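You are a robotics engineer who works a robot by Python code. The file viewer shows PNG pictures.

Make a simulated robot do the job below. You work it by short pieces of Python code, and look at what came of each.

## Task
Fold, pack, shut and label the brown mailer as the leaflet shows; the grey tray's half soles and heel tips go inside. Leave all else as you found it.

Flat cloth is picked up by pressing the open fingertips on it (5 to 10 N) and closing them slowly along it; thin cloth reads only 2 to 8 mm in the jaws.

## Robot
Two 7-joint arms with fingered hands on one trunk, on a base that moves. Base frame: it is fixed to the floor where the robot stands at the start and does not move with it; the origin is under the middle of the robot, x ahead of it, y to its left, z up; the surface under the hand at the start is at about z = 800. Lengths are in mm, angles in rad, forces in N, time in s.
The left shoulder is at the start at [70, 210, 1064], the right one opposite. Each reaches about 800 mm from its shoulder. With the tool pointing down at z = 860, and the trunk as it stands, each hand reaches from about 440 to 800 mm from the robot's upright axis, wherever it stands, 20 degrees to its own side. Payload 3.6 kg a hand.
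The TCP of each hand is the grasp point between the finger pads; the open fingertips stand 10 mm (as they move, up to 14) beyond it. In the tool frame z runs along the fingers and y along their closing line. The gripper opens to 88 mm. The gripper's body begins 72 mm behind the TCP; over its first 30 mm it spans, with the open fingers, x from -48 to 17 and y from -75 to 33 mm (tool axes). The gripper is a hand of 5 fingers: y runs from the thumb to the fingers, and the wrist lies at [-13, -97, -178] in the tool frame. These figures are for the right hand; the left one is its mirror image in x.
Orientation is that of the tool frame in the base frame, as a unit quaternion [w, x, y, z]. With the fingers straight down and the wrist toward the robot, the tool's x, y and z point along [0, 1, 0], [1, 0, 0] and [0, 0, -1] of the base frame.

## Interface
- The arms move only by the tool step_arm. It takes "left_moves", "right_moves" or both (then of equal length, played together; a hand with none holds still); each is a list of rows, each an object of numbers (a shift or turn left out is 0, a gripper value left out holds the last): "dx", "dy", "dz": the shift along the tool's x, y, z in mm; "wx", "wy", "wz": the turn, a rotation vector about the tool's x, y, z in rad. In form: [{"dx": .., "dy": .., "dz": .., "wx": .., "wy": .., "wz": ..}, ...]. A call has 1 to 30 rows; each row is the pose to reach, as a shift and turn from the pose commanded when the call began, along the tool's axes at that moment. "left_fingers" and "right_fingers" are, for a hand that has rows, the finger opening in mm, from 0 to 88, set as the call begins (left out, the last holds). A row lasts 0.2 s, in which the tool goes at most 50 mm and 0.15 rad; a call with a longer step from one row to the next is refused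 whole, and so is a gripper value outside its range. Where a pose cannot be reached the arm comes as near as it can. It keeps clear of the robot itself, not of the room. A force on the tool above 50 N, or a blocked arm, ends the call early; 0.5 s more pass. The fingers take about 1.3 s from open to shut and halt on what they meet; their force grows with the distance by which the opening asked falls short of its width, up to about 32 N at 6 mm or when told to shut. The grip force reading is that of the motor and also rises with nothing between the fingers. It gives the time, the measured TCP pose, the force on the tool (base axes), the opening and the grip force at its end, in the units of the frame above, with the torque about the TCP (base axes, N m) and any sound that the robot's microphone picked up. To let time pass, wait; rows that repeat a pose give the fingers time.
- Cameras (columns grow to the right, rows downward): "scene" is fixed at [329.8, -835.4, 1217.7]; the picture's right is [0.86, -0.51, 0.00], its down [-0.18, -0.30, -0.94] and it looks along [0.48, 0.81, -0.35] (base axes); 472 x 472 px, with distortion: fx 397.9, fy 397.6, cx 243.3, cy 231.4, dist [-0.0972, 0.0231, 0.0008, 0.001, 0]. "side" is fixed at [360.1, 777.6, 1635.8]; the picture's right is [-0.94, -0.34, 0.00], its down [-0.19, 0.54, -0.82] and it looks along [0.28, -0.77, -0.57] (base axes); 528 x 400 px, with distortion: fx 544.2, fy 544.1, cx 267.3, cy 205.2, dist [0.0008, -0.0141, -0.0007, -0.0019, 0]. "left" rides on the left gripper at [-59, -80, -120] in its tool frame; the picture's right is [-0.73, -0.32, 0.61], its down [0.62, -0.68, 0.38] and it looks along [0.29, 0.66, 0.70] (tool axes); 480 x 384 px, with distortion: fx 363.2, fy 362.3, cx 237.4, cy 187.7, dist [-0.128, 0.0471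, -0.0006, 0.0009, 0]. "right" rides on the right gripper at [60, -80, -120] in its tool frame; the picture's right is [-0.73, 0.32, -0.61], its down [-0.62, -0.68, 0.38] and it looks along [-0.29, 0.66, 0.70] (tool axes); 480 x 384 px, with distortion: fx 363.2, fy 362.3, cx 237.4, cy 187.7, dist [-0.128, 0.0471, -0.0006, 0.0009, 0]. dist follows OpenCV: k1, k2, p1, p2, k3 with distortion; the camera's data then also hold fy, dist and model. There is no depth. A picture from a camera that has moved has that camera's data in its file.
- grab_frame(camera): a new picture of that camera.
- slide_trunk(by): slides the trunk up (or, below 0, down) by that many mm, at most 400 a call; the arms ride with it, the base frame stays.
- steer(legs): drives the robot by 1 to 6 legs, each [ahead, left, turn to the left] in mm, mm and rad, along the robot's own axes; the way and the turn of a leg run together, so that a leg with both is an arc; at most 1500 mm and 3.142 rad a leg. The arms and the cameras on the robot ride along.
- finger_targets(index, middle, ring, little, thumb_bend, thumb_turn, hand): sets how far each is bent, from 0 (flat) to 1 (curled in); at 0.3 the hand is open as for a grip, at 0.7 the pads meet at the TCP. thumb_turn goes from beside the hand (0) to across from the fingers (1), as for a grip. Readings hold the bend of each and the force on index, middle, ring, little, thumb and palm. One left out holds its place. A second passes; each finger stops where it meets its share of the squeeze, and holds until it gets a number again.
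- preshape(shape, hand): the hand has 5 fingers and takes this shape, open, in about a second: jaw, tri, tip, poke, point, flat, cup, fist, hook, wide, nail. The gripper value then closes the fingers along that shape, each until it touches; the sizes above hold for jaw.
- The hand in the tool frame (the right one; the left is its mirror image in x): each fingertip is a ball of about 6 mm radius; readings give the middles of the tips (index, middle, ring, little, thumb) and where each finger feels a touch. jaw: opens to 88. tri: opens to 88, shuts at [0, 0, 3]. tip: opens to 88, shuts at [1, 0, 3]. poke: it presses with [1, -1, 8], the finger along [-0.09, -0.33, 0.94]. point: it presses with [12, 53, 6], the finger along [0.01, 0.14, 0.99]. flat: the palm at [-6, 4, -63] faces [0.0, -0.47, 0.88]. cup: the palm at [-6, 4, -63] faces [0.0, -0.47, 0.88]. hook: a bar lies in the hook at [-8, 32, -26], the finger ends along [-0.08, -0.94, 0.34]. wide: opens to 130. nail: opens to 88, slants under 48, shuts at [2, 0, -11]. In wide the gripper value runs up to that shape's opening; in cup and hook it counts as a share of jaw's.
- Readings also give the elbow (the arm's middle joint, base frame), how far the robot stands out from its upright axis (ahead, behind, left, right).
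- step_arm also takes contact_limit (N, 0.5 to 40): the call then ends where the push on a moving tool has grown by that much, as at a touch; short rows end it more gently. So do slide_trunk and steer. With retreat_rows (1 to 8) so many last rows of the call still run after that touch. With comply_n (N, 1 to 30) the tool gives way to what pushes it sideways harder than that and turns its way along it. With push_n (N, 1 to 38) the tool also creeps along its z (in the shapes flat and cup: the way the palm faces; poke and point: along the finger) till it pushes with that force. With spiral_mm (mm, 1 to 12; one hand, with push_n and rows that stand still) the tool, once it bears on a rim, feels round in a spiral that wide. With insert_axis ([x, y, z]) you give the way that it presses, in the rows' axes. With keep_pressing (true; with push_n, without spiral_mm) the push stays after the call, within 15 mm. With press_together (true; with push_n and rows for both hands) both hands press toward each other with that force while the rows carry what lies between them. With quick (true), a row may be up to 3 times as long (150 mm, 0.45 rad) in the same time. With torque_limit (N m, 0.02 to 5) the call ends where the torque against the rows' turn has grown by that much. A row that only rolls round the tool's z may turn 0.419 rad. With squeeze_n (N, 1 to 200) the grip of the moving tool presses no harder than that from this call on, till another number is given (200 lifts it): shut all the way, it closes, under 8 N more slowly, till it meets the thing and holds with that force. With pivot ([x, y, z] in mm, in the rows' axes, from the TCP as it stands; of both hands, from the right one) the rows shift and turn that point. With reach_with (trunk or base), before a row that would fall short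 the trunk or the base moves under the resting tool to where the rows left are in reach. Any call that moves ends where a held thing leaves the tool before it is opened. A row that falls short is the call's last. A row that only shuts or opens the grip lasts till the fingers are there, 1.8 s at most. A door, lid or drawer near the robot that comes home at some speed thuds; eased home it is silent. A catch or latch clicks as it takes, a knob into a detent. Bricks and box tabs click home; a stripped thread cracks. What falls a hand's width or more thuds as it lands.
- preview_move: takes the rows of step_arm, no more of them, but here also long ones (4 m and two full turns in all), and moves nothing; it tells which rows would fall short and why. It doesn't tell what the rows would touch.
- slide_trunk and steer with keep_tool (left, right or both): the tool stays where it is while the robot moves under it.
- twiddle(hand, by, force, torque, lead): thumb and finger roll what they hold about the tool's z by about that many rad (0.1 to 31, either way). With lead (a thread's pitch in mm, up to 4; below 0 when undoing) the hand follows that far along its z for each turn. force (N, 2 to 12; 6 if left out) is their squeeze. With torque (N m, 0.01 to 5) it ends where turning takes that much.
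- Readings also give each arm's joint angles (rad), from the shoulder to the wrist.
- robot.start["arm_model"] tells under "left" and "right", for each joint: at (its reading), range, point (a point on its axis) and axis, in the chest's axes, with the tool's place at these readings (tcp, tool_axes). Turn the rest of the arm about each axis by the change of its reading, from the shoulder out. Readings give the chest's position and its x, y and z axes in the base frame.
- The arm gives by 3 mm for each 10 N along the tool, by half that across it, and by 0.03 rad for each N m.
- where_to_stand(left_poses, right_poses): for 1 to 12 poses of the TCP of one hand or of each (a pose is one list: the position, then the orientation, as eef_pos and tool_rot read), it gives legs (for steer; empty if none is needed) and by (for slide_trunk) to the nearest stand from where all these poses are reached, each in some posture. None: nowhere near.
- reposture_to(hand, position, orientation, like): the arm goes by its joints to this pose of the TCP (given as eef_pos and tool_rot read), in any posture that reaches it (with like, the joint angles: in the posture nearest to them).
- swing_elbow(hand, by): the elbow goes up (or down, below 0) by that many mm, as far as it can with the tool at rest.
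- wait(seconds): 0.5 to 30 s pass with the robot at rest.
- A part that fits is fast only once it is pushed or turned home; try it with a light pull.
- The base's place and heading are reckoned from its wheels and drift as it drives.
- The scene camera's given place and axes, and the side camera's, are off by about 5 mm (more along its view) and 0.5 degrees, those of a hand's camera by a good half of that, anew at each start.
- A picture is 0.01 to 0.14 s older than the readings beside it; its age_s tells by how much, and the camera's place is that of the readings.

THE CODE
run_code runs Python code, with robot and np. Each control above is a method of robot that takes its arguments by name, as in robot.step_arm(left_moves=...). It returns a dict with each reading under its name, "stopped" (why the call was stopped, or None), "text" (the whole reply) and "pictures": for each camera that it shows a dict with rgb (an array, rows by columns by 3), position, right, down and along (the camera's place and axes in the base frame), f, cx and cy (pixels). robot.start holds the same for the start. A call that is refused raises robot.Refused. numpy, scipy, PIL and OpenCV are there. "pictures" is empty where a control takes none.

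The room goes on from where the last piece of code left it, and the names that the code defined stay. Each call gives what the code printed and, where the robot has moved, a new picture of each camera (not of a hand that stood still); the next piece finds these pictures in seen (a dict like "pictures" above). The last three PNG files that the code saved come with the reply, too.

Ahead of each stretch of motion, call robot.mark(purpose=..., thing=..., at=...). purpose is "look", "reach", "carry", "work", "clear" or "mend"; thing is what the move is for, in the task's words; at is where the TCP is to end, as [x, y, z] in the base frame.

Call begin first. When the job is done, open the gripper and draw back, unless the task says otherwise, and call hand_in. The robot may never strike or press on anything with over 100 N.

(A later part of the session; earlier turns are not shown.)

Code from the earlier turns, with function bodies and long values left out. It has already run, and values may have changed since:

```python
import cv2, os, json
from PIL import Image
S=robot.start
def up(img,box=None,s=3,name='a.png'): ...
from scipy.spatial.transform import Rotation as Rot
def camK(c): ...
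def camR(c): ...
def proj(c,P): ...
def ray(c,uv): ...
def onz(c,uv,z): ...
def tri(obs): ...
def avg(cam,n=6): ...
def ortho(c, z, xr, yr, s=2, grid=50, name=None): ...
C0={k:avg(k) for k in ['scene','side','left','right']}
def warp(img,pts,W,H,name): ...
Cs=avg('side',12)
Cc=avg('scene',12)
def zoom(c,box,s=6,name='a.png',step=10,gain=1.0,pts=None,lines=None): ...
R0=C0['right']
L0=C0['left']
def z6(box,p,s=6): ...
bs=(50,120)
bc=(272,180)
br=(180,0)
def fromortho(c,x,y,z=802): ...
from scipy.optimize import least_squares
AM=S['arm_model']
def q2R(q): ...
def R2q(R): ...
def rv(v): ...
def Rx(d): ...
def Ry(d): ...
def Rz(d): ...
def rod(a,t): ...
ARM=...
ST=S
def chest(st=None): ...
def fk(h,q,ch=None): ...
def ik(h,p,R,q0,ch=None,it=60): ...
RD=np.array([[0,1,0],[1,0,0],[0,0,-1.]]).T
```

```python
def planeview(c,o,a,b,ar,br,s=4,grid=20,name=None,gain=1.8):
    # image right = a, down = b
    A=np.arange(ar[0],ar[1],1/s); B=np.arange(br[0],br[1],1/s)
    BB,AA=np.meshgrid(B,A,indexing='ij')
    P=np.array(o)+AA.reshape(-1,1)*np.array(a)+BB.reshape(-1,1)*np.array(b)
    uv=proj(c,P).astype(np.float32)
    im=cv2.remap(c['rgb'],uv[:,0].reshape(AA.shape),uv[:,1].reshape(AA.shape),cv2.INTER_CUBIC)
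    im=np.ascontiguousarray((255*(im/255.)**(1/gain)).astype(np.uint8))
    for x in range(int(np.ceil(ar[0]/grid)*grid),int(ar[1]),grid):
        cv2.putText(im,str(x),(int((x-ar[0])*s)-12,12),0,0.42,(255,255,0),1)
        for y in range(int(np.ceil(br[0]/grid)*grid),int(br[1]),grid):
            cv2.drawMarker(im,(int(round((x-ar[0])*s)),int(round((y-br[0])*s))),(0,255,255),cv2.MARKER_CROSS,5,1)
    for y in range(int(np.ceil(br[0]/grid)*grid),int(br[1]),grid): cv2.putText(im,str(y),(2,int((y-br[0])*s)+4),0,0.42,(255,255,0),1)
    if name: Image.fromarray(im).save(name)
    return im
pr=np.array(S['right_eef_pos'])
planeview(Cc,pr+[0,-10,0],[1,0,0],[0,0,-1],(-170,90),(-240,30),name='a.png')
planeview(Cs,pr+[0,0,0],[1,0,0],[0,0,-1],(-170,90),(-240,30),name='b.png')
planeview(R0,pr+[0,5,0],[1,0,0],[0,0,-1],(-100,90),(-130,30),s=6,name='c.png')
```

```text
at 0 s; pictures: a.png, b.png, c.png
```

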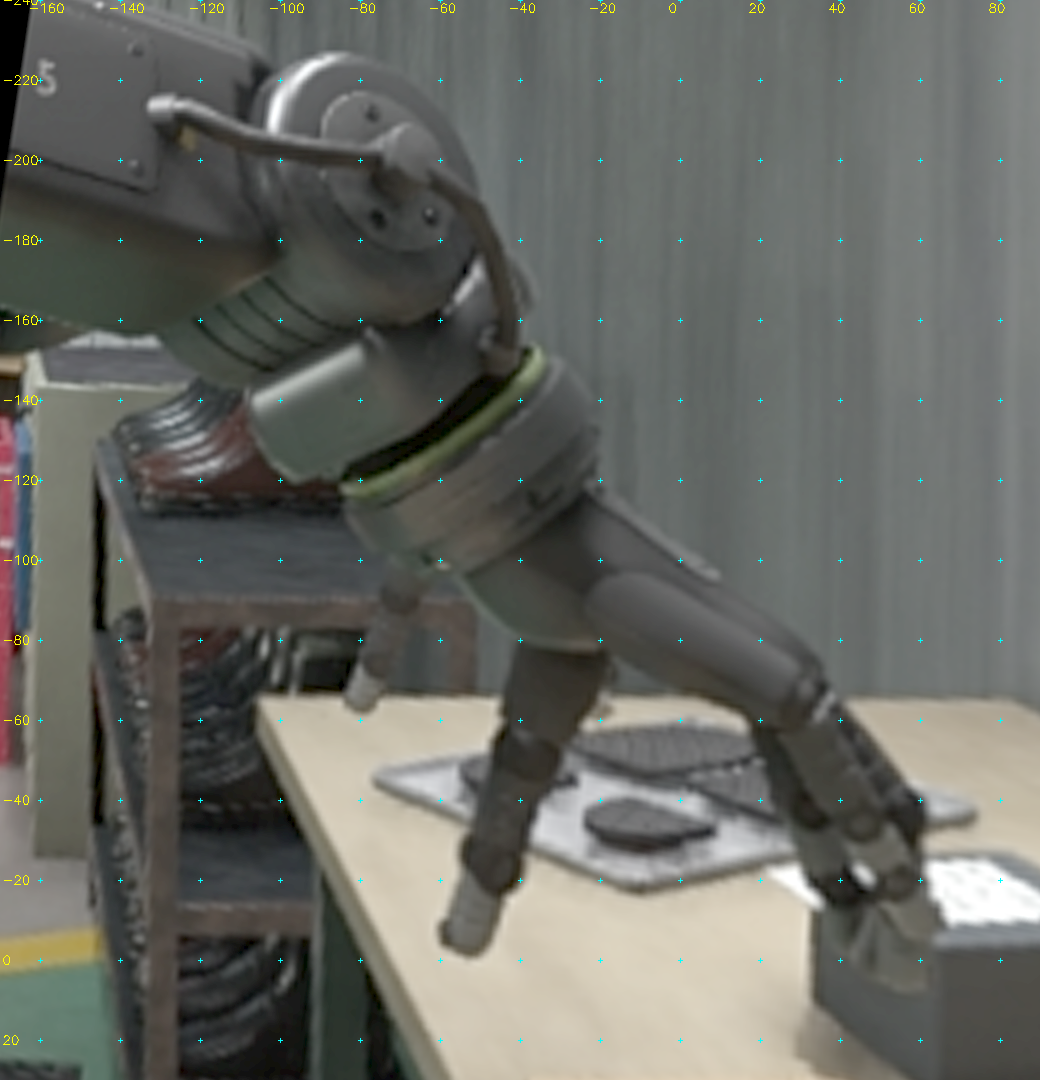

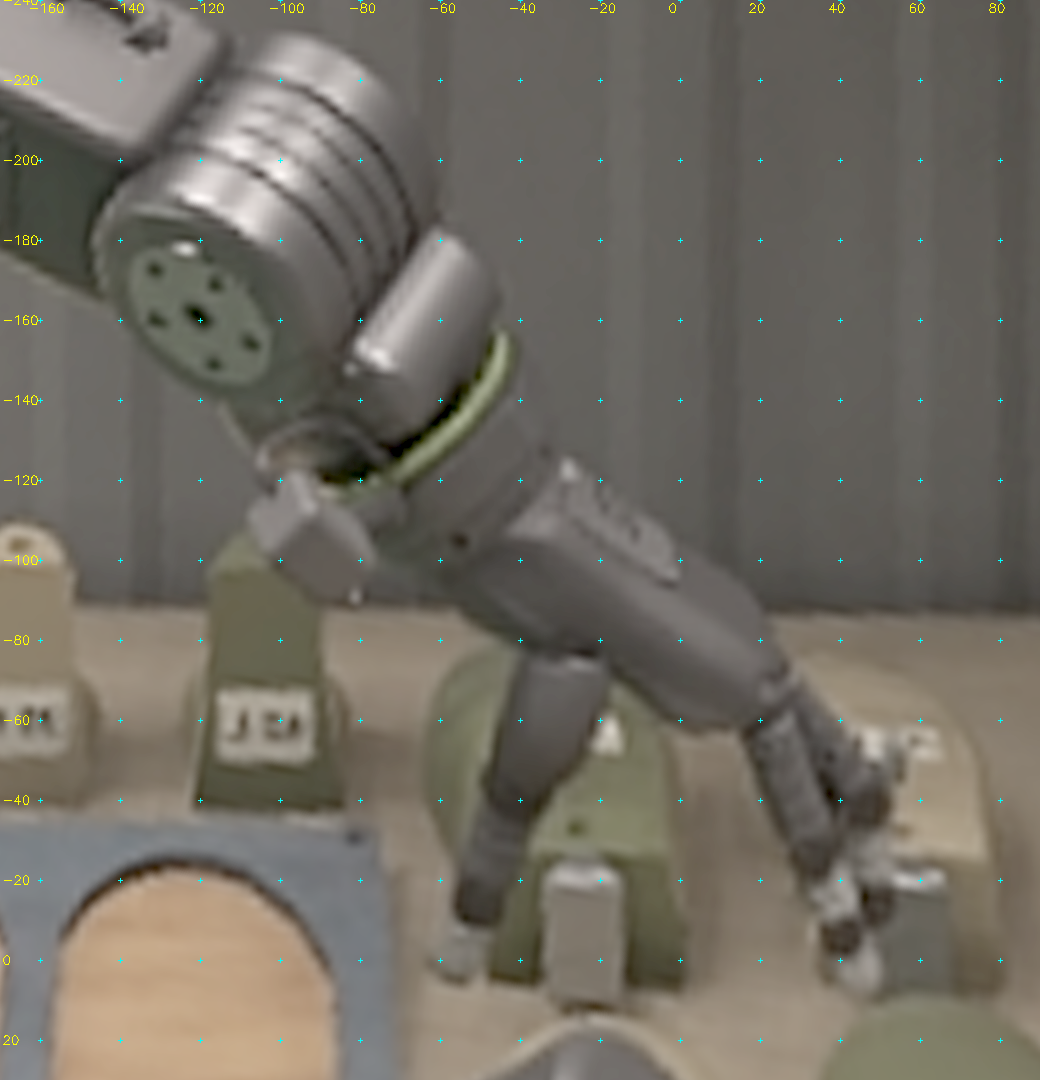

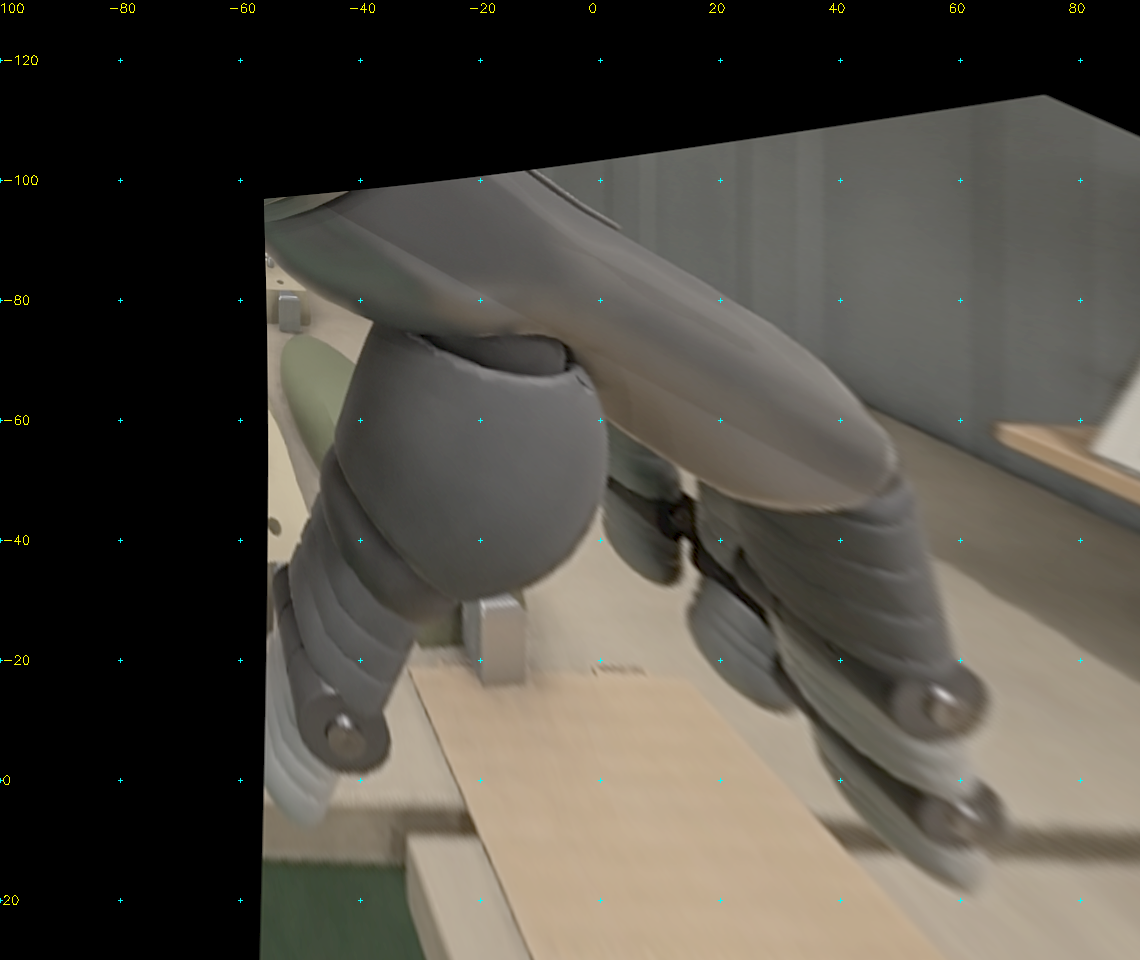

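```python
rng=np.random.default_rng(0)
def margin(h,q):
    rg=ARM[h]['rg']; return np.minimum(q-rg[:,0],rg[:,1]-q)
def ikbest(h,p,R,ch,n=10):
    best=None; rg=ARM[h]['rg']
    for k in range(n):
        q0=np.array(ST[h+'_joint angles']) if k==0 else rg[:,0]+(rg[:,1]-rg[:,0])*rng.uniform(.15,.85,7)
        q,ep,er,pts=ik(h,np.array(p,float),R,q0,ch,40)
        m=margin(h,q).min()
        sc=-(ep+3*er) if ep+3*er>2 else m
        if pts[3][2]<900: sc-=1
        if best is None or sc>best[0]: best=(sc,q,pts[3])
    return best
Rsc=np.array([[1,0,0],[0,0,-1],[0,1,0.]]).T
tests=[('left','L1',(658,-110,814),Rz(-15)@RD),('left','L2',(553,-65,814),Rz(-15)@RD),('left','L2r',(553,-65,820),Ry(-18)@Rz(-15)@RD),
('right','R1',(416,-245,758),RD),('right','R2',(496,-245,843),RD),
('right','sc0',(730,-250,862),Rsc),('right','sc30',(730,-250,862),Rz(-30)@Rsc),('right','sc90',(580,-230,880),Ry(-90)@Rsc),('right','sc120',(570,-230,840),Ry(-120)@Rsc),
('right','pinR',(577,-250,840),Rz(90)@RD),('right','pinR-',(577,-250,840),Rz(-90)@RD),('left','pinL',(577,0,840),Rz(-90)@RD),('left','pinL-',(577,0,840),Rz(90)@RD)]
for b in [(0,0,0),(0,-80,0),(60,-80,0),(60,-80,120),(100,-80,60),(100,-80,160)]:
    ch=(np.array([3+b[0],b[1],1064.+b[2]]),np.eye(3))
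    print(b,' '.join('%s:%.2f'%(n,ikbest(h,p,R,ch,6)[0]) for h,n,p,R in tests))
```

```text
(0, 0, 0) L1:0.24 L2:0.36 L2r:0.26 R1:0.16 R2:0.18 sc0:-87.35 sc30:0.25 sc90:0.33 sc120:0.29 pinR:0.08 pinR-:-2.83 pinL:0.35 pinL-:-41.38
(0, -80, 0) L1:0.53 L2:0.39 L2r:0.34 R1:0.03 R2:0.26 sc0:-64.76 sc30:0.47 sc90:0.12 sc120:0.25 pinR:0.03 pinR-:-7.74 pinL:0.31 pinL-:-21.26
(60, -80, 0) L1:0.45 L2:0.28 L2r:0.12 R1:-19.60 R2:0.12 sc0:-15.57 sc30:0.03 sc90:0.54 sc120:0.37 pinR:0.21 pinR-:0.03 pinL:0.43 pinL-:0.03
(60, -80, 120) L1:0.55 L2:0.41 L2r:0.18 R1:0.16 R2:0.03 sc0:-46.31 sc30:0.54 sc90:0.63 sc120:0.29 pinR:0.03 pinR-:0.03 pinL:0.65 pinL-:0.04
(100, -80, 60) L1:0.45 L2:0.25 L2r:0.03 R1:-7.24 R2:0.05 sc0:0.13 sc30:0.73 sc90:0.42 sc120:0.50 pinR:0.29 pinR-:0.03 pinL:0.63 pinL-:0.07
(100, -80, 160) L1:0.54 L2:0.35 L2r:0.10 R1:0.16 R2:0.15 sc0:-21.82 sc30:0.73 sc90:0.38 sc120:0.21 pinR:0.68 pinR-:0.03 pinL:0.62 pinL-:0.06
at 0 s; pictures: none, as the robot has not moved
```

```python
from scipy.interpolate import CubicSpline, PchipInterpolator
from scipy.spatial.transform import Slerp, RotationSpline
def pose(h,st=None):
    st=st or ST; return np.array(st[h+'_eef_pos'],float),q2R(st[h+'_tool_rot'])
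def dense(keys,n=400):
    P=np.array([k[0] for k in keys],float); Rs=Rot.from_matrix([k[1] for k in keys])
    d=np.sqrt(np.linalg.norm(np.diff(P,axis=0),axis=1)**2+(250*(Rs[:-1].inv()*Rs[1:]).magnitude())**2)+1e-3
    s=np.r_[0,np.cumsum(d)]; t=np.linspace(0,s[-1],n)
    return PchipInterpolator(s,P)(t),Slerp(s,Rs)(t)
def path(keys,step=35,rstep=0.125,n=None,ease=True):
    P,Rs=dense(keys)
    c=np.r_[0,np.cumsum(np.maximum(np.linalg.norm(np.diff(P,axis=0),axis=1)/step,(Rs[:-1].inv()*Rs[1:]).magnitude()/rstep)+1e-9)]
    if n is None: n=max(1,int(np.ceil(c[-1]+(1 if ease and c[-1]>1 else 0))))
    w=np.ones(n)
    if ease and n>2: w[0]=w[-1]=0.5
    f=np.cumsum(w)/w.sum(); i=np.interp(f*c[-1],c,np.arange(len(c)))
    sl=Slerp(np.arange(len(c)),Rs)
    return [(np.array([np.interp(k,np.arange(len(c)),P[:,j]) for j in range(3)]),sl(min(k,len(c)-1)).as_matrix()) for k in i]
def torows(p0,R0_,ps):
    out=[]
    for p,R in ps:
        d=R0_.T@(np.array(p)-p0); w=Rot.from_matrix(R0_.T@R).as_rotvec()
        out.append(dict(dx=float(d[0]),dy=float(d[1]),dz=float(d[2]),wx=float(w[0]),wy=float(w[1]),wz=float(w[2])))
    return out
CMD={'left':None,'right':None}
def cmd(h): return CMD[h] if CMD[h] is not None else pose(h)
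def upd(r):
    global ST
    ST=dict(ST); ST.update({k:v for k,v in r.items() if k!='pictures'}); return r
def report(r,hs=('left','right'),full=False):
    if full: print(r['text']); return
    keys=tuple(k+':' for k in r.keys())
    extra=[l for l in r['text'].split('\n') if not l.startswith(keys)]
    print('t',r.get('t'),'stopped',r['stopped'],extra, {k:v for k,v in r.items() if k not in S})
    for h in hs:
        if h+'_eef_pos' in r:
            c=CMD[h]; e='' if c is None else ' err %s %.1fdeg'%(pose(h)[0]-c[0],np.degrees(Rot.from_matrix(pose(h)[1]@c[1].T).magnitude()))
            print(' ',h,r[h+'_eef_pos'],'F',r[h+'_ft_force'],'w',r[h+'_width'],'ff',r.get(h+'_finger forces'),e,'q',np.round(r[h+'_joint angles'],2).tolist())
def plan(left=None,right=None,step=35,rstep=0.125,ease=True):
    K={h:[cmd(h)]+list(k) for h,k in (('left',left),('right',right)) if k is not None}
    n=max(len(path(k,step,rstep,None,ease)) for k in K.values())
    return {h:path(k,step,rstep,n,ease) for h,k in K.items()}
def preview(PS):
    n=len(next(iter(PS.values()))); idx=np.unique(np.linspace(0,n-1,min(n,30)).round().astype(int))
    r=robot.preview_move(**{h+'_moves':torows(*cmd(h),[ps[i] for i in idx]) for h,ps in PS.items()})
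    print(n,'rows;',r['text'] if isinstance(r,dict) else r)
def run(PS,quiet=False,**kw):
    n=len(next(iter(PS.values()))); nc=int(np.ceil(n/30)); b=np.linspace(0,n,nc+1).round().astype(int)
    for i in range(nc):
        r=upd(robot.step_arm(**{h+'_moves':torows(*cmd(h),ps[b[i]:b[i+1]]) for h,ps in PS.items()},**kw))
        soft=any(k in kw for k in ('push_n','comply_n')) or r['stopped']
        for h,ps in PS.items():
            CMD[h]=None if soft else ps[b[i+1]-1]
        if not quiet or r['stopped']: report(r,list(PS))
        for h in PS:
            if CMD[h] is not None and np.linalg.norm(CMD[h][0]-pose(h)[0])>9: print('!! far from aim',h); CMD[h]=None; return r
        if r['stopped']: break
    return r
def go(left=None,right=None,step=35,rstep=0.125,ease=True,**kw): return run(plan(left,right,step,rstep,ease),**kw)
def hold(h,n=5,**kw): return run({h:[cmd(h)]*n},**kw)
def mark(purpose,thing,at): robot.mark(purpose=purpose,thing=thing,at=[float(round(a)) for a in at])
def tips(h,world=True):
    T=np.array(ST[h+'_fingertips'],float); p,R=pose(h); return p+T@R.T if world else T
# box frame
BO=np.array([558,-172,805.]); BY=1.3
def B(u,v,w=0): return BO+Rz(BY)@np.array([u,v,w],float)
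def at_tip(p,R,t): return (np.array(p,float)-R@np.array(t,float),R)
RL=Rz(-15)@RD; TF=np.array([-9,89,-17.]); RR=Rz(8)@RD
PS=plan(left=[(B(60,95,110),Rz(-8)@RD),(B(96,62,22),RL)],right=[at_tip(B(-75,-75,110),RR,TF),at_tip(B(-88,-70,10),RR,TF),at_tip(B(-78,-70,-22),RR,TF),at_tip(B(-54,-68,-26),RR,TF)])
preview(PS)
```

```text
11 rows; right hand would fall short: row 6, 7, 8 (row 6: joint 4 at its end (1 is at the shoulder); short by 10.0 mm and 0.0 rad; another posture of the arm reaches the last pose; with reach_with the robot looks for a place from which the rows are in reach)
left fingertips at the last pose, as now bent (base frame): [[698.0, -125.0, 826.0], [702.0, -111.0, 825.0], [706.0, -98.0, 828.0], [707.0, -85.0, 844.0], [603.0, -95.0, 827.0]]
right fingertips at the last pose, as now bent (base frame): [[464.0, -232.0, 760.0], [467.0, -245.0, 759.0], [469.0, -259.0, 762.0], [469.0, -272.0, 778.0], [367.0, -250.0, 761.0]]
at 0 s; pictures: scene, side
```

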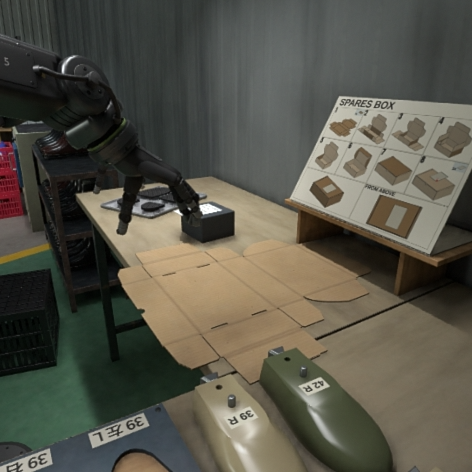

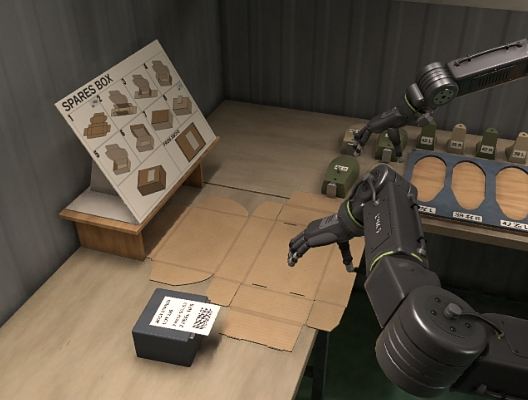

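```python
mark('reach','mailer front wall',[420,-280,760])
r=upd(robot.preshape(shape='flat',hand='right')); print(r['right_fingertips'],r['right_bend'])
TFs=np.array(r['right_fingertips']); 
for yaw in (18,26):
    RR=Rz(yaw)@RD
    lead=TFs[np.argmax((TFs@RR.T)[:,0])]; print((TFs@RR.T))
    PS=plan(left=[(B(60,95,110),Rz(-8)@RD),(B(96,62,22),RL)],right=[at_tip(B(-68,-80,110),RR,lead),at_tip(B(-85,-75,8),RR,lead),at_tip(B(-76,-72,-22),RR,lead),at_tip(B(-52,-68,-26),RR,lead)],step=30)
    preview(PS)
```

```text
[[8.7, 77.6, -16.8], [-8.9, 85.8, -12.5], [-26.7, 79.7, -18.1], [-44.6, 60.0, -25.7], [40.9, 43.3, -37.0]] [0.02, 0.03, 0.02, 0.06, 0.32, 0.08]
[[ 71.1  32.3  16.8]
 [ 84.4  18.   12.5]
 [ 84.   -0.8  18.1]
 [ 70.8 -23.9  25.7]
 [ 28.5  52.3  37. ]]
12 rows; every row is in reach
left fingertips at the last pose, as now bent (base frame): [[698.0, -124.0, 826.0], [702.0, -111.0, 825.0], [706.0, -98.0, 828.0], [707.0, -84.0, 844.0], [603.0, -94.0, 826.0]]
right fingertips at the last pose, as now bent (base frame): [[494.0, -225.0, 783.0], [508.0, -240.0, 779.0], [508.0, -259.0, 784.0], [494.0, -282.0, 792.0], [451.0, -206.0, 803.0]]
[[ 65.9  41.8  16.8]
 [ 81.   29.6  12.5]
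 [ 83.3  10.9  18.1]
 [ 73.5 -13.8  25.7]
 [ 21.   55.7  37. ]]
12 rows; every row is in reach
left fingertips at the last pose, as now bent (base frame): [[698.0, -124.0, 826.0], [702.0, -111.0, 825.0], [706.0, -98.0, 828.0], [707.0, -84.0, 844.0], [603.0, -94.0, 826.0]]
right fingertips at the last pose, as now bent (base frame): [[490.0, -209.0, 777.0], [505.0, -221.0, 774.0], [508.0, -240.0, 779.0], [498.0, -265.0, 787.0], [445.0, -195.0, 797.0]]
at 1 s; pictures: scene, right, side
```

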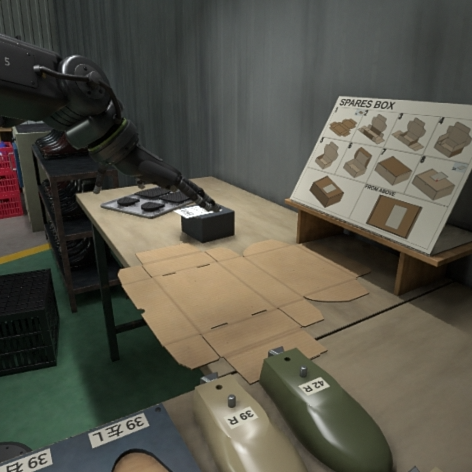

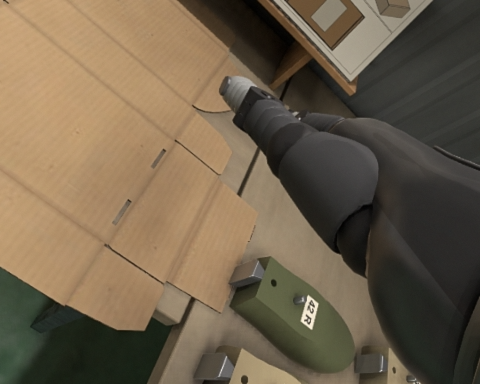

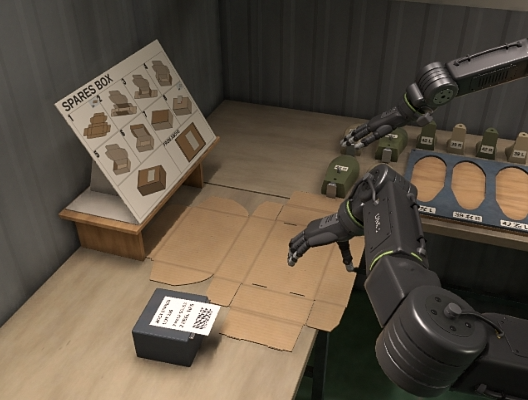

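```python
R1pic=seen['right']
RR=Rz(18)@RD; lead=TFs[1]
mark('reach','mailer base and front wall',B(96,62,9))
r=go(left=[(B(60,95,110),Rz(-8)@RD),(B(96,62,19),RL)],right=[at_tip(B(-68,-80,110),RR,lead),at_tip(B(-87,-75,5),RR,lead),at_tip(B(-78,-72,-26),RR,lead),at_tip(B(-52,-68,-30),RR,lead)],step=30)
r=hold('left',5,push_n=8,keep_pressing=True); report(r,full=True)
print(tips('left'),tips('right'))
```

```text
t 4.8 stopped None [] {'right_touch': [None, None, [-27.8, 74.3, -37.1], None, None], "left joints allow a turn about the tool's z of": [0.873, -0.524], "right joints allow a turn about the tool's z of": [1.571, -2.443]}
  left [650.9, -107.3, 825.4] F [-0.4, -0.2, 0.3] w 87.5 ff [0.0, 0.0, 0.0, 0.0, 0.1, 0.1]  err [-1.7  0.5  1.4] 0.5deg q [1.51, -0.09, -1.71, 0.88, 1.1, -0.97, 0.91]
  right [422.1, -257.0, 762.9] F [-0.6, 0.1, -0.9] w 0.0 ff [0.1, 0.0, 0.5, 0.1, 0.0, 0.0]  err [-1.1  2.2  0.4] 0.3deg q [-0.99, 1.97, 0.39, 2.28, 0.5, -0.61, 1.34]
t 6.6 stopped None [] {'left_mean force': [0.09, 0.34, 1.02], 'left_still pressing with': 8, 'left_touch': [None, [7.7, 53.4, 9.3], None, None, None], 'right_mean force': [-0.11, 0.01, -0.05], 'right_touch': [None, None, [-27.7, 75.4, -36.4], None, None], "left joints allow a turn about the tool's z of": [0.873, -0.524]}
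  left [650.5, -108.3, 812.2] F [-0.5, 0.2, 2.5] w 87.4 ff [0.0, 2.9, 0.0, 0.0, 0.1, 0.0]  q [1.48, -0.1, -1.72, 0.87, 1.08, -0.95, 0.92]
t: 6.6
left_eef_pos: [650.5, -108.3, 812.2]
left_tool_rot: [0.003, 0.791, 0.611, 0.003]
left_ft_force: [-0.5, 0.2, 2.5]
left_mean force: [0.09, 0.34, 1.02]
left_still pressing with: 8
left_ft_torque: [-0.03, -0.14, 0.0]
left_width: 87.4
left_finger_force: 0.1
left_shape: jaw
left_bend: [0.3, 0.3, 0.3, 0.3, 0.3, 0.97]
left_finger forces: [0.0, 2.9, 0.0, 0.0, 0.1, 0.0]
left_fingertips: [[-5.9, 48.6, 1.8], [10.5, 50.3, 3.4], [23.7, 49.8, -0.6], [36.5, 48.3, -16.4], [0.1, -50.3, 0.3]]
left_touch: [-, [7.7, 53.4, 9.3], -, -, -]
left_joint angles: [1.485, -0.099, -1.716, 0.867, 1.08, -0.953, 0.922]
left_elbow: [374.1, 151.5, 1034.2]
right_eef_pos: [421.6, -257.1, 763.1]
right_tool_rot: [0.002, 0.588, 0.809, 0.0]
right_ft_force: [-1.3, 0.6, -0.1]
right_mean force: [-0.11, 0.01, -0.05]
right_ft_torque: [-0.03, 0.02, 0.0]
right_width: 0.0
right_finger_force: 0.1
right_shape: flat
right_bend: [0.0, 0.0, 0.01, 0.0, 0.32, 0.0]
right_finger forces: [0.0, 0.0, 0.9, 0.1, 0.0, 0.1]
right_fingertips: [[9.5, 78.9, -17.5], [-8.9, 89.2, -16.1], [-27.3, 81.0, -20.0], [-45.9, 63.7, -31.5], [33.5, 47.6, -40.0]]
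right_touch: [-, -, [-27.7, 75.4, -36.4], -, -]
right_joint angles: [-0.984, 1.969, 0.393, 2.285, 0.499, -0.613, 1.34]
right_elbow: [191.7, -486.2, 1115.7]
left joints allow a turn about the tool's z of: [0.873, -0.524]
trunk travel left (down, up): [-600.0, 340.0]
robot x, y, heading: [3.2, -1.0, -0.001]
stands out: [717.0, 267.0, 267.0, 567.0]
chest position: [1.4, -2.4, 1065.7]
chest axes: [[1.0, 0.0, -0.0023], [0.0, 1.0, 0.0015], [0.0023, -0.0015, 1.0]]
[[ 696.  -126.3  810.8]
 [ 701.8 -110.9  809.2]
 [ 704.7  -97.9  813.2]
 [ 706.3  -85.2  829. ]
 [ 601.9  -95.5  811.5]] [[ 493.7 -223.7  780.8]
 [ 509.1 -238.   779.4]
 [ 507.  -258.   783.4]
 [ 496.3 -281.   794.9]
 [ 456.4 -210.4  803.1]]
at 7 s; pictures: scene, right, left, side
```

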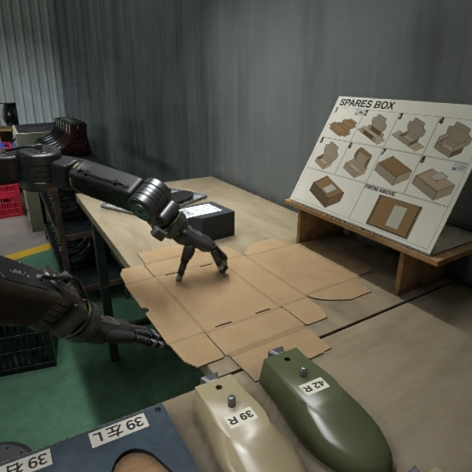

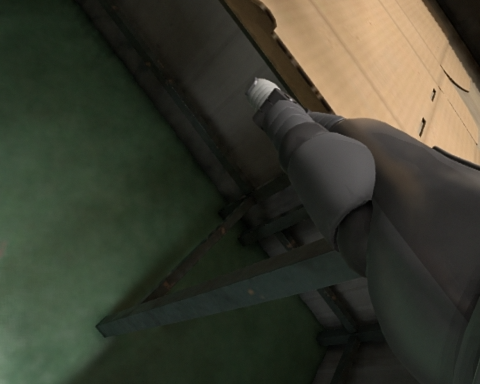

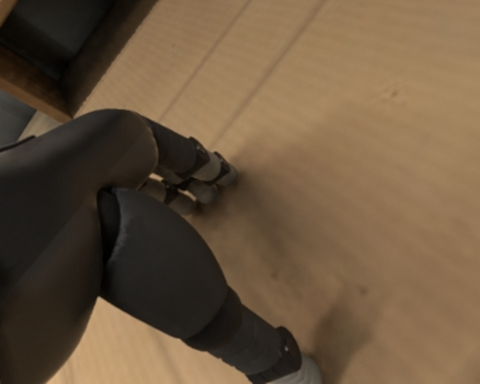

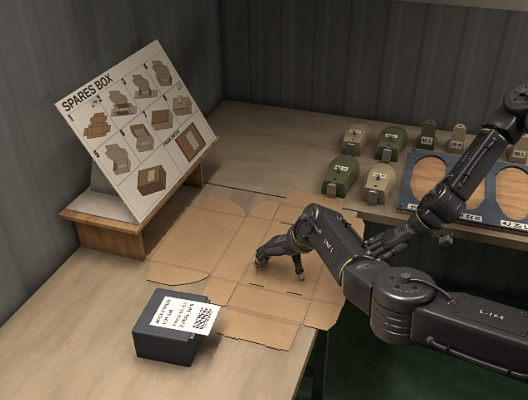

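```python
BO=np.array([558,-172,803.])
lead=np.array(ST['right_fingertips'][1])
def fw(th,r=52,v=-68,off=7.5):
    t=np.radians(th); return B(-r*np.cos(t)-off*np.sin(t),v,-1+r*np.sin(t)-off*np.cos(t))
mark('work','mailer front wall',at_tip(fw(122),RR,lead)[0])
r=go(right=[at_tip(fw(t),RR,lead) for t in (5,20,40,60,80,100,112,122)],step=14)
report(r,full=True)
zoom(seen['scene'],(80,200,300,400),5,'a.png')
```

```text
t 9.4 stopped None [] {'left_still pressing with': 8, 'left_touch': [None, [8.0, 53.6, 9.1], None, None, [-0.3, -51.1, 7.1]], 'right_touch': [None, [-13.3, 97.2, -17.7], None, None, None], "right joints allow a turn about the tool's z of": [1.571, -0.349]}
  right [491.8, -257.6, 834.6] F [-4.1, -0.4, 2.3] w 0.0 ff [0.0, 4.1, 0.0, 0.1, 0.0, 0.0]  err [-1.3  1.   0.6] 0.6deg q [-0.76, 2.2, 0.35, 2.11, 0.97, -0.45, 1.13]
t: 9.4
left_eef_pos: [651.4, -108.4, 811.7]
left_tool_rot: [0.006, 0.792, 0.611, 0.006]
left_ft_force: [3.7, 0.1, 8.4]
left_still pressing with: 8
left_ft_torque: [-0.07, -0.36, -0.02]
left_width: 88.1
left_finger_force: 0.1
left_shape: jaw
left_bend: [0.3, 0.29, 0.3, 0.3, 0.29, 0.97]
left_finger forces: [0.1, 6.9, 0.0, 0.0, 0.5, 0.0]
left_fingertips: [[-5.9, 48.6, 1.8], [9.0, 51.8, 3.0], [23.7, 49.8, -0.6], [36.5, 48.3, -16.4], [-0.9, -51.2, 1.3]]
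left_touch: [-, [8.0, 53.6, 9.1], -, -, [-0.3, -51.1, 7.1]]
left_joint angles: [1.48, -0.099, -1.717, 0.867, 1.068, -0.944, 0.925]
left_elbow: [369.7, 148.7, 1034.8]
right_eef_pos: [491.8, -257.6, 834.6]
right_tool_rot: [0.004, 0.588, 0.809, 0.003]
right_ft_force: [-4.1, -0.4, 2.3]
right_ft_torque: [0.05, -0.25, 0.01]
right_width: 0.0
right_finger_force: 0.1
right_shape: flat
right_bend: [0.0, 0.0, 0.0, 0.0, 0.32, 0.0]
right_finger forces: [0.0, 4.1, 0.0, 0.1, 0.0, 0.0]
right_fingertips: [[8.5, 79.5, -18.0], [-8.7, 91.3, -17.9], [-28.1, 83.6, -21.7], [-45.9, 63.7, -31.5], [33.5, 47.6, -40.0]]
right_touch: [-, [-13.3, 97.2, -17.7], -, -, -]
right_joint angles: [-0.759, 2.197, 0.351, 2.112, 0.972, -0.454, 1.134]
right_elbow: [219.1, -450.4, 1185.5]
right joints allow a turn about the tool's z of: [1.571, -0.349]
trunk travel left (down, up): [-600.0, 340.0]
robot x, y, heading: [3.2, -1.0, -0.001]
stands out: [718.0, 267.0, 267.0, 534.0]
chest position: [0.9, -1.6, 1066.1]
chest axes: [[1.0, 0.0, -0.0015], [0.0, 1.0, 0.0015], [0.0015, -0.0015, 1.0]]
at 9 s; pictures: scene, right, side, a.png
```

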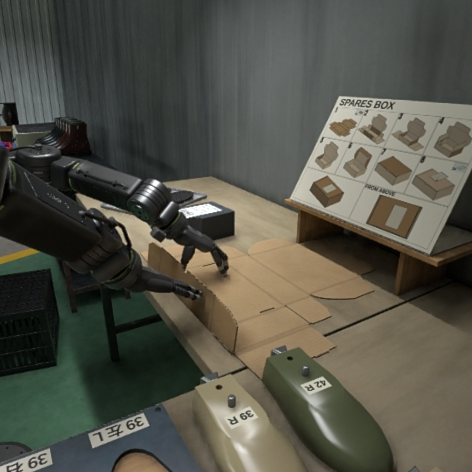

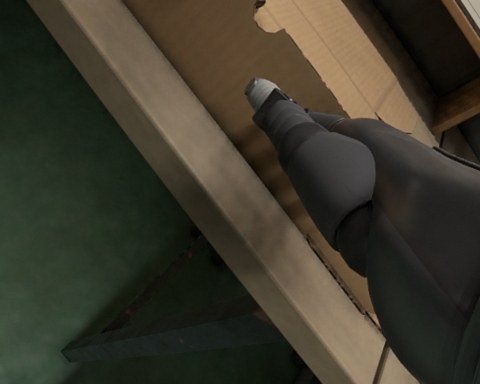

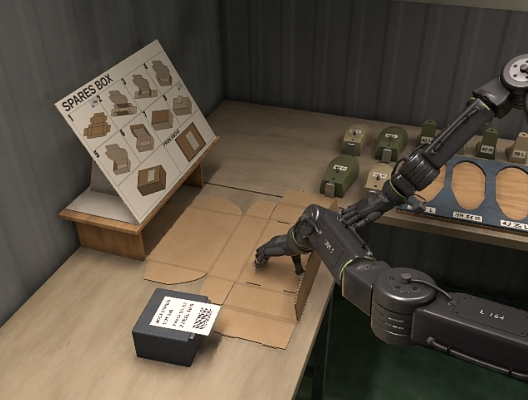

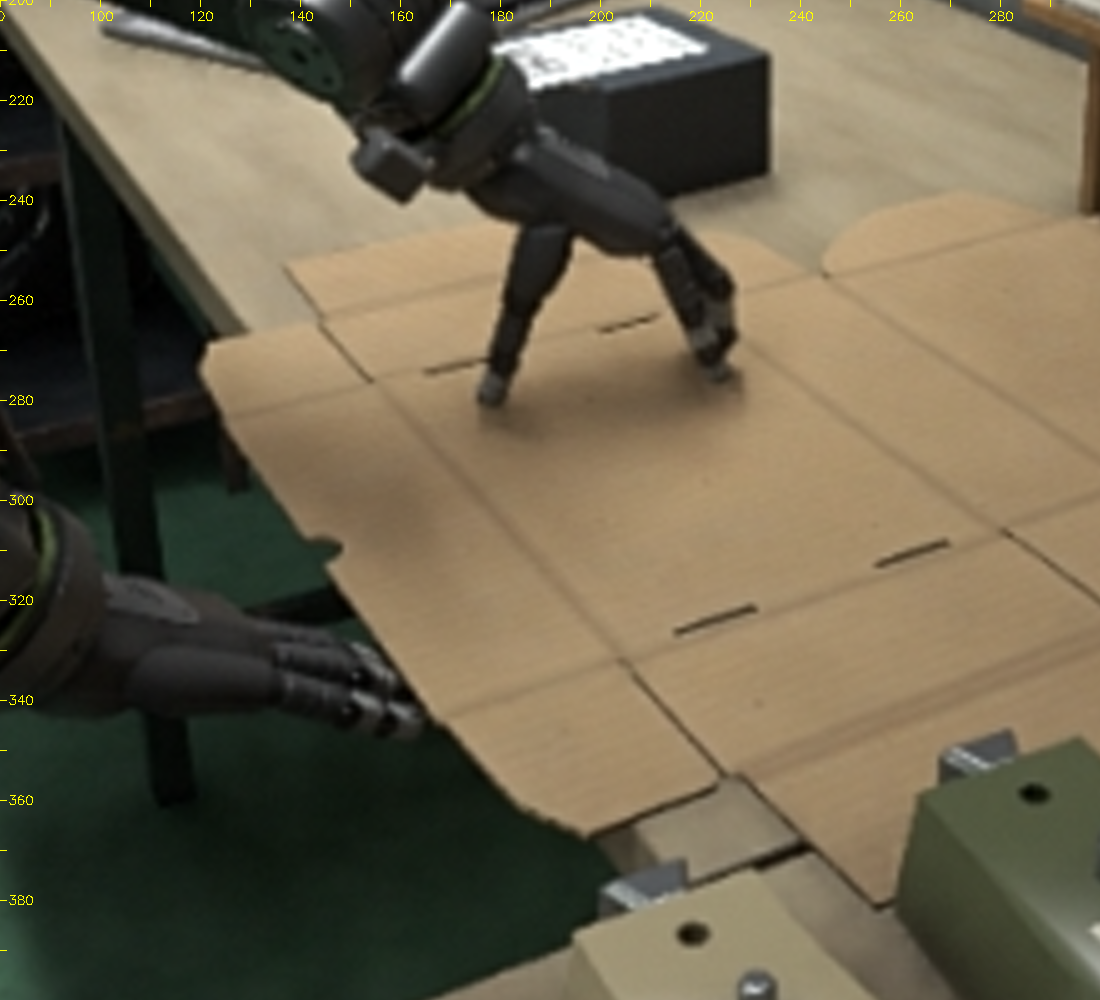

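```python
obs={'left':(L0,805,dict(lb=(678.4,-49.2),lf=(592.8,-51.6),A=(630,-110.8),li=(556,99.2),lw=(788.4,-49.2),le=(500,26))),
'right':(R0,805,dict(rb=(688.4,-288.4),rf=(602.8,-290.4),B=(854.8,-175.6),ri=(574,-442.4),rw=(798.8,-281.6),re=(513.6,-372.4))),
'scene':(Cc,805,dict(lb=(685,-43.6),lf=(597.7,-43.6),rb=(689.1,-285.5),rf=(602.3,-286.8),A=(636.4,-105),B=(856.4,-173.6),ri=(571.8,-444.5),rw=(801.4,-280.5),lw=(794.5,-48.2),re=(510.9,-370))),
'side':(Cs,802,dict(lb=(678.7,-52.7),lf=(591.3,-55.3),rb=(684,-293.3),A=(629.3,-114.7),B=(852,-178),li=(554.7,99.3),lw=(790,-53.3),le=(496,25.3)))}
OB=[(k,n,proj(c,[xy[0],xy[1],z])[0]) for k,(c,z,d) in obs.items() for n,xy in d.items()]
OB+=[('side','s1',z6(bs,(520,667))),('scene','s1',z6(bc,(77,116))),('side','s2',z6(bs,(1017,100))),('scene','s2',z6(bc,(993,489))),('right','s2',z6(br,(1052,551)))]
def tipw(st,h,i): p,R=pose(h,st); return p+R@np.array(st[h+'_fingertips'][i])
KN=[('scene',np.array([601.9,-95.5,811.5]),np.array([178.2,278.8])),('scene',np.array([701.8,-110.9,809.2]),np.array([223.6,273.8])),
('scene',tipw(S,'right',4),np.array([608/5,30+1000/5])),('scene',tipw(S,'left',4),np.array([480/5,30+801/5])),
('side',tipw(S,'right',4),np.array([270+651/5,60+497/5])),('side',tipw(S,'left',4),np.array([270+402/5,60+1042/5]))]
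def adj(c,d):
    # d: shift and turn in the camera's own axes
    c=dict(c); Rm=camR(c); c['position']=np.array(c['position'])+Rm.T@d[:3]; Rn=rv(d[3:]).T@Rm
    c['right'],c['down'],c['along']=Rn; return c
names=['scene','side','left','right']
def feats(x):
    ox,oy,yaw=x[:3]; W=lambda u,v:np.array([ox,oy,803])+Rz(yaw)@np.array([u,v,0])
    sb,sf,sv,iu,iv,wu,wv,eu,ev=x[3:12]
    F=dict(lb=W(sb,sv),rb=W(sb,-sv),lf=W(sf,sv),rf=W(sf,-sv),li=W(iu,iv),ri=W(iu,-iv),lw=W(wu,wv),rw=W(wu,-wv),le=W(eu,ev),re=W(eu,-ev),A=np.r_[x[12:14],803],B=np.r_[x[14:16],803],s1=x[16:19],s2=x[19:22])
    return F
def res(x):
    F=feats(x); cs={k:adj(obs[k][0],x[22+6*i:28+6*i]) for i,k in enumerate(names)}
    r=[(proj(cs[k],F[n])[0]-uv)/0.5 for k,n,uv in OB]+[(proj(cs[k],P)[0]-uv)/0.8 for k,P,uv in KN]
    for i,k in enumerate(names):
        s=1 if i<2 else .6; r.append(x[22+6*i:28+6*i]/(s*np.array([4,4,7,.007,.007,.007])))
    r.append([(x[3]+x[4]-163.5)/0.3])
    return np.concatenate(r)
x0=np.r_[558,-172,1.3,124,39,120,6,272,235,116,-54,199,630,-110,854,-175,945,-7,920,952,-463,920,np.zeros(24)]
sol=least_squares(res,x0,x_scale='jac'); x=sol.x
print(np.round(x[:22],1)); CAL={k:x[22+6*i:28+6*i] for i,k in enumerate(names)}
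for k in names: print(k,CAL[k][:3],np.degrees(CAL[k][3:]).round(2).tolist())
print(np.round(sol.fun[:2*len(OB)+2*len(KN)],1))
def pic(cam,n=1):
    c=avg(cam,n); return adj(c,CAL[cam])
```

```text
[ 561.4 -169.4    1.5  125.    38.5  119.     5.6  272.3  236.4  115.7  -53.4  199.7  634.5 -109.4  856.6 -171.7  947.5   -2.1  917.9  956.3 -459.   919.7]
scene [-1.   0.9  7.2] [-0.12, -0.03, -0.62]
side [-3.3 -0.7  1.8] [-0.1, -0.17, 0.0]
left [-2.6 -0.4  1.1] [0.07, -0.12, 0.04]
right [-0.3 -1.7 -1.8] [-0.06, -0.27, 0.02]
[-0.1  0.1 -0.4  0.2 -0.3 -0.3 -0.2 -0.4  0.5 -0.2  0.4  0.4 -0.3 -0.7 -0.5 -0.1 -0.1 -0.1  0.9  0.4  0.7 -0.2 -0.  -0.  -0.   0.1  0.4  0.3  0.2  0.6  0.1
  0.5 -0.4  0.8  0.3  0.  -0.8 -0.8 -0.6  1.   0.5 -0.9  0.8  0.5  0.5  0.5 -0.1  0.7 -0.3  0.7  0.4  0.1  0.2  0.2  0.4 -0.2  0.1  0.4 -0.7 -0.8 -0.1 -0.2
 -0.2  0.3 -0.1 -0.8  0.3 -0.8 -0.9  0.6  0.1 -0.6 -1.6 -2.2  0.1  0.   0.5  0.3  0.9 -0.2 -1.4 -0.6]
at 9 s; pictures: none, as the robot has not moved
```

```python
DU=163.5; HV=125.5
ANG=dict(F=0,Bk=0,L=0,T=0,eFl=0,eFr=0,eBl=0,eBr=0,wl=0,wr=0,Sl=0,Sr=0,Pl=0,Pr=0,Il=0,Ir=0,pitch=0)
def model(A=None,O=None,yaw=None):
    a=dict(ANG); a.update(A or {}); O=BO if O is None else np.array(O,float); yaw=BY if yaw is None else yaw
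    out={}; Rb=Rz(yaw)@Ry(-a['pitch'])
    def put(n,o,e1,e2,poly): out[n]=np.array([O+Rb@(o+p[0]*e1+p[1]*e2) for p in poly])
    U,V,W=np.eye(3)
    def fold(d,n,t): t=np.radians(t); return d*np.cos(t)+n*np.sin(t), n*np.cos(t)-d*np.sin(t)
    put('base',0*U,U,V,[(0,HV),(DU,HV),(DU,-HV),(0,-HV)])
    ear=[(0,2),(76,2),(76,53),(53,65),(0,68)]
    dF,nF=fold(-U,W,a['F']); put('F',0*U,dF,V,[(0,123.5),(70,123.5),(70,-123.5),(0,-123.5)])
    dB,nB=fold(U,W,a['Bk']); put('Bk',DU*U,dB,V,[(0,123.5),(70.5,123.5),(70.5,-123.5),(0,-123.5)])
    oL=DU*U+70.5*dB; dL,nL=fold(dB,nB,a['L']); put('L',oL,dL,V,[(0,115),(159,115),(159,-115),(0,-115)])
    dT,nT=fold(dL,nL,a['T']); put('T',oL+159*dL,dT,V,[(0,111),(52,111),(61,107),(65,98),(65,-98),(61,-107),(52,-111),(0,-111)])
    for s,k in ((1,'l'),(-1,'r')):
        d,_=fold(s*V,nF,a['eF'+k]); put('eF'+k,s*123.5*V,d,dF,ear)
        d,_=fold(s*V,nB,a['eB'+k]); put('eB'+k,DU*U+s*123.5*V,d,dB,ear)
        d,_=fold(s*V,nL,a['w'+k]); put('w'+k,oL+s*115*V,d,dL,[(0,3),(12,5),(25,15),(45,43),(61,72),(61,131),(0,152)])
        d,n=fold(s*V,W,a['S'+k]); o=s*HV*V; put('S'+k,o,d,U,[(0,1),(69.5,1),(69.5,162.5),(0,162.5)])
        o=o+69.5*d; d,n=fold(d,n,a['P'+k]); o=o+7*d; d,n=fold(d,n,a['I'+k]); put('I'+k,o,d,U,[(0,3),(70,5.6),(70,158),(0,160.5)])
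        for j,u in enumerate((38.5,125)): put('slot%d'%j+k,0*U,U,V,[(u-16.5,s*116.7),(u+16.5,s*116.7),(u+16.5,s*121.3),(u-16.5,s*121.3)])
    return out
def mlines(M,only=None): return [np.r_[p,p[:1]] for n,p in M.items() if only is None or n in only]
def look(n=3,cams=('scene','side')):
    global CV
    CV={k:pic(k,n) for k in cams}; return CV
look(4,('scene','side','left','right'))
ortho(CV['scene'],803,(500,1030),(-480,140),2,name='a.png')
ortho(CV['side'],803,(500,1030),(-480,140),2,name='b.png')
```

```text
at 9 s; pictures: a.png, b.png
```

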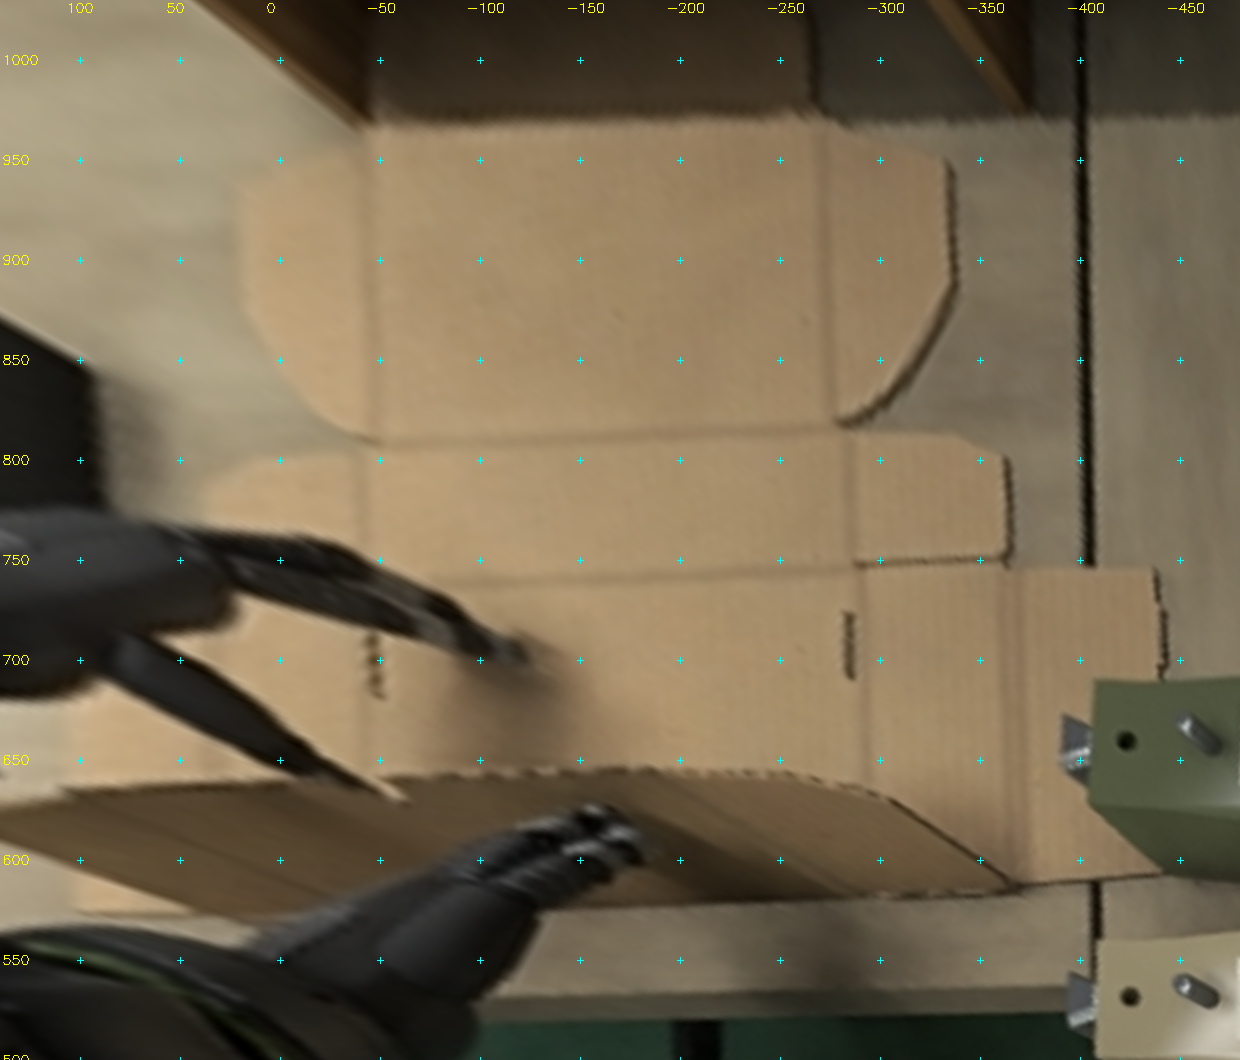

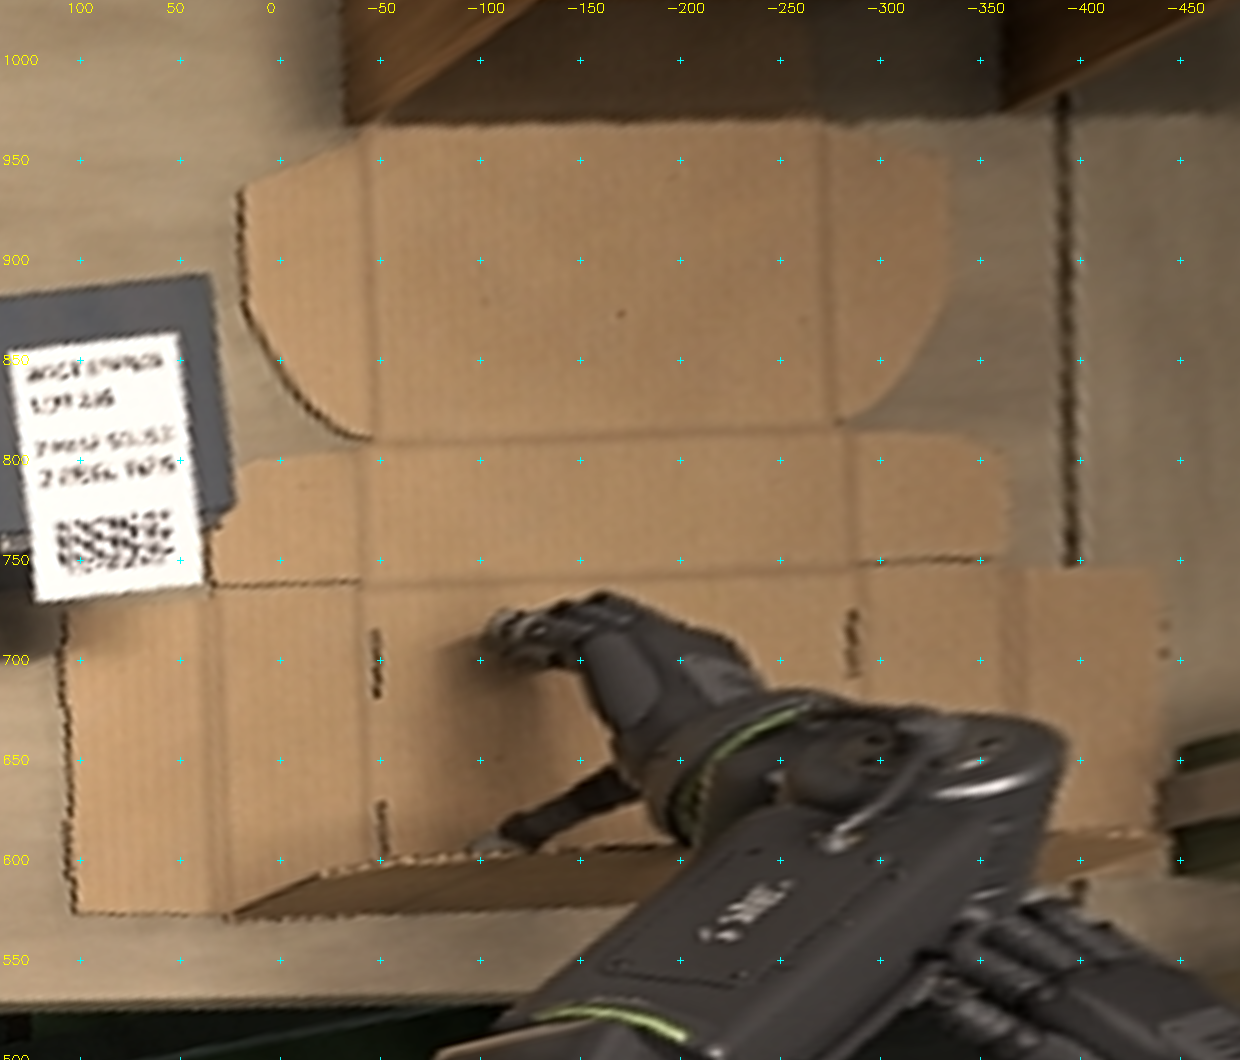

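```python
BO=np.array([578.5,-169,803.]); BY=1.9; ANG['F']=100
zoom(CV['scene'],(120,220,380,400),5,'a.png',lines=mlines(model()))
zoom(CV['side'],(140,180,380,360),5,'b.png',lines=mlines(model()))
zoom(CV['left'],(0,0,480,384),2,'c.png',lines=mlines(model()))
```

```text
at 9 s; pictures: a.png, b.png, c.png
```

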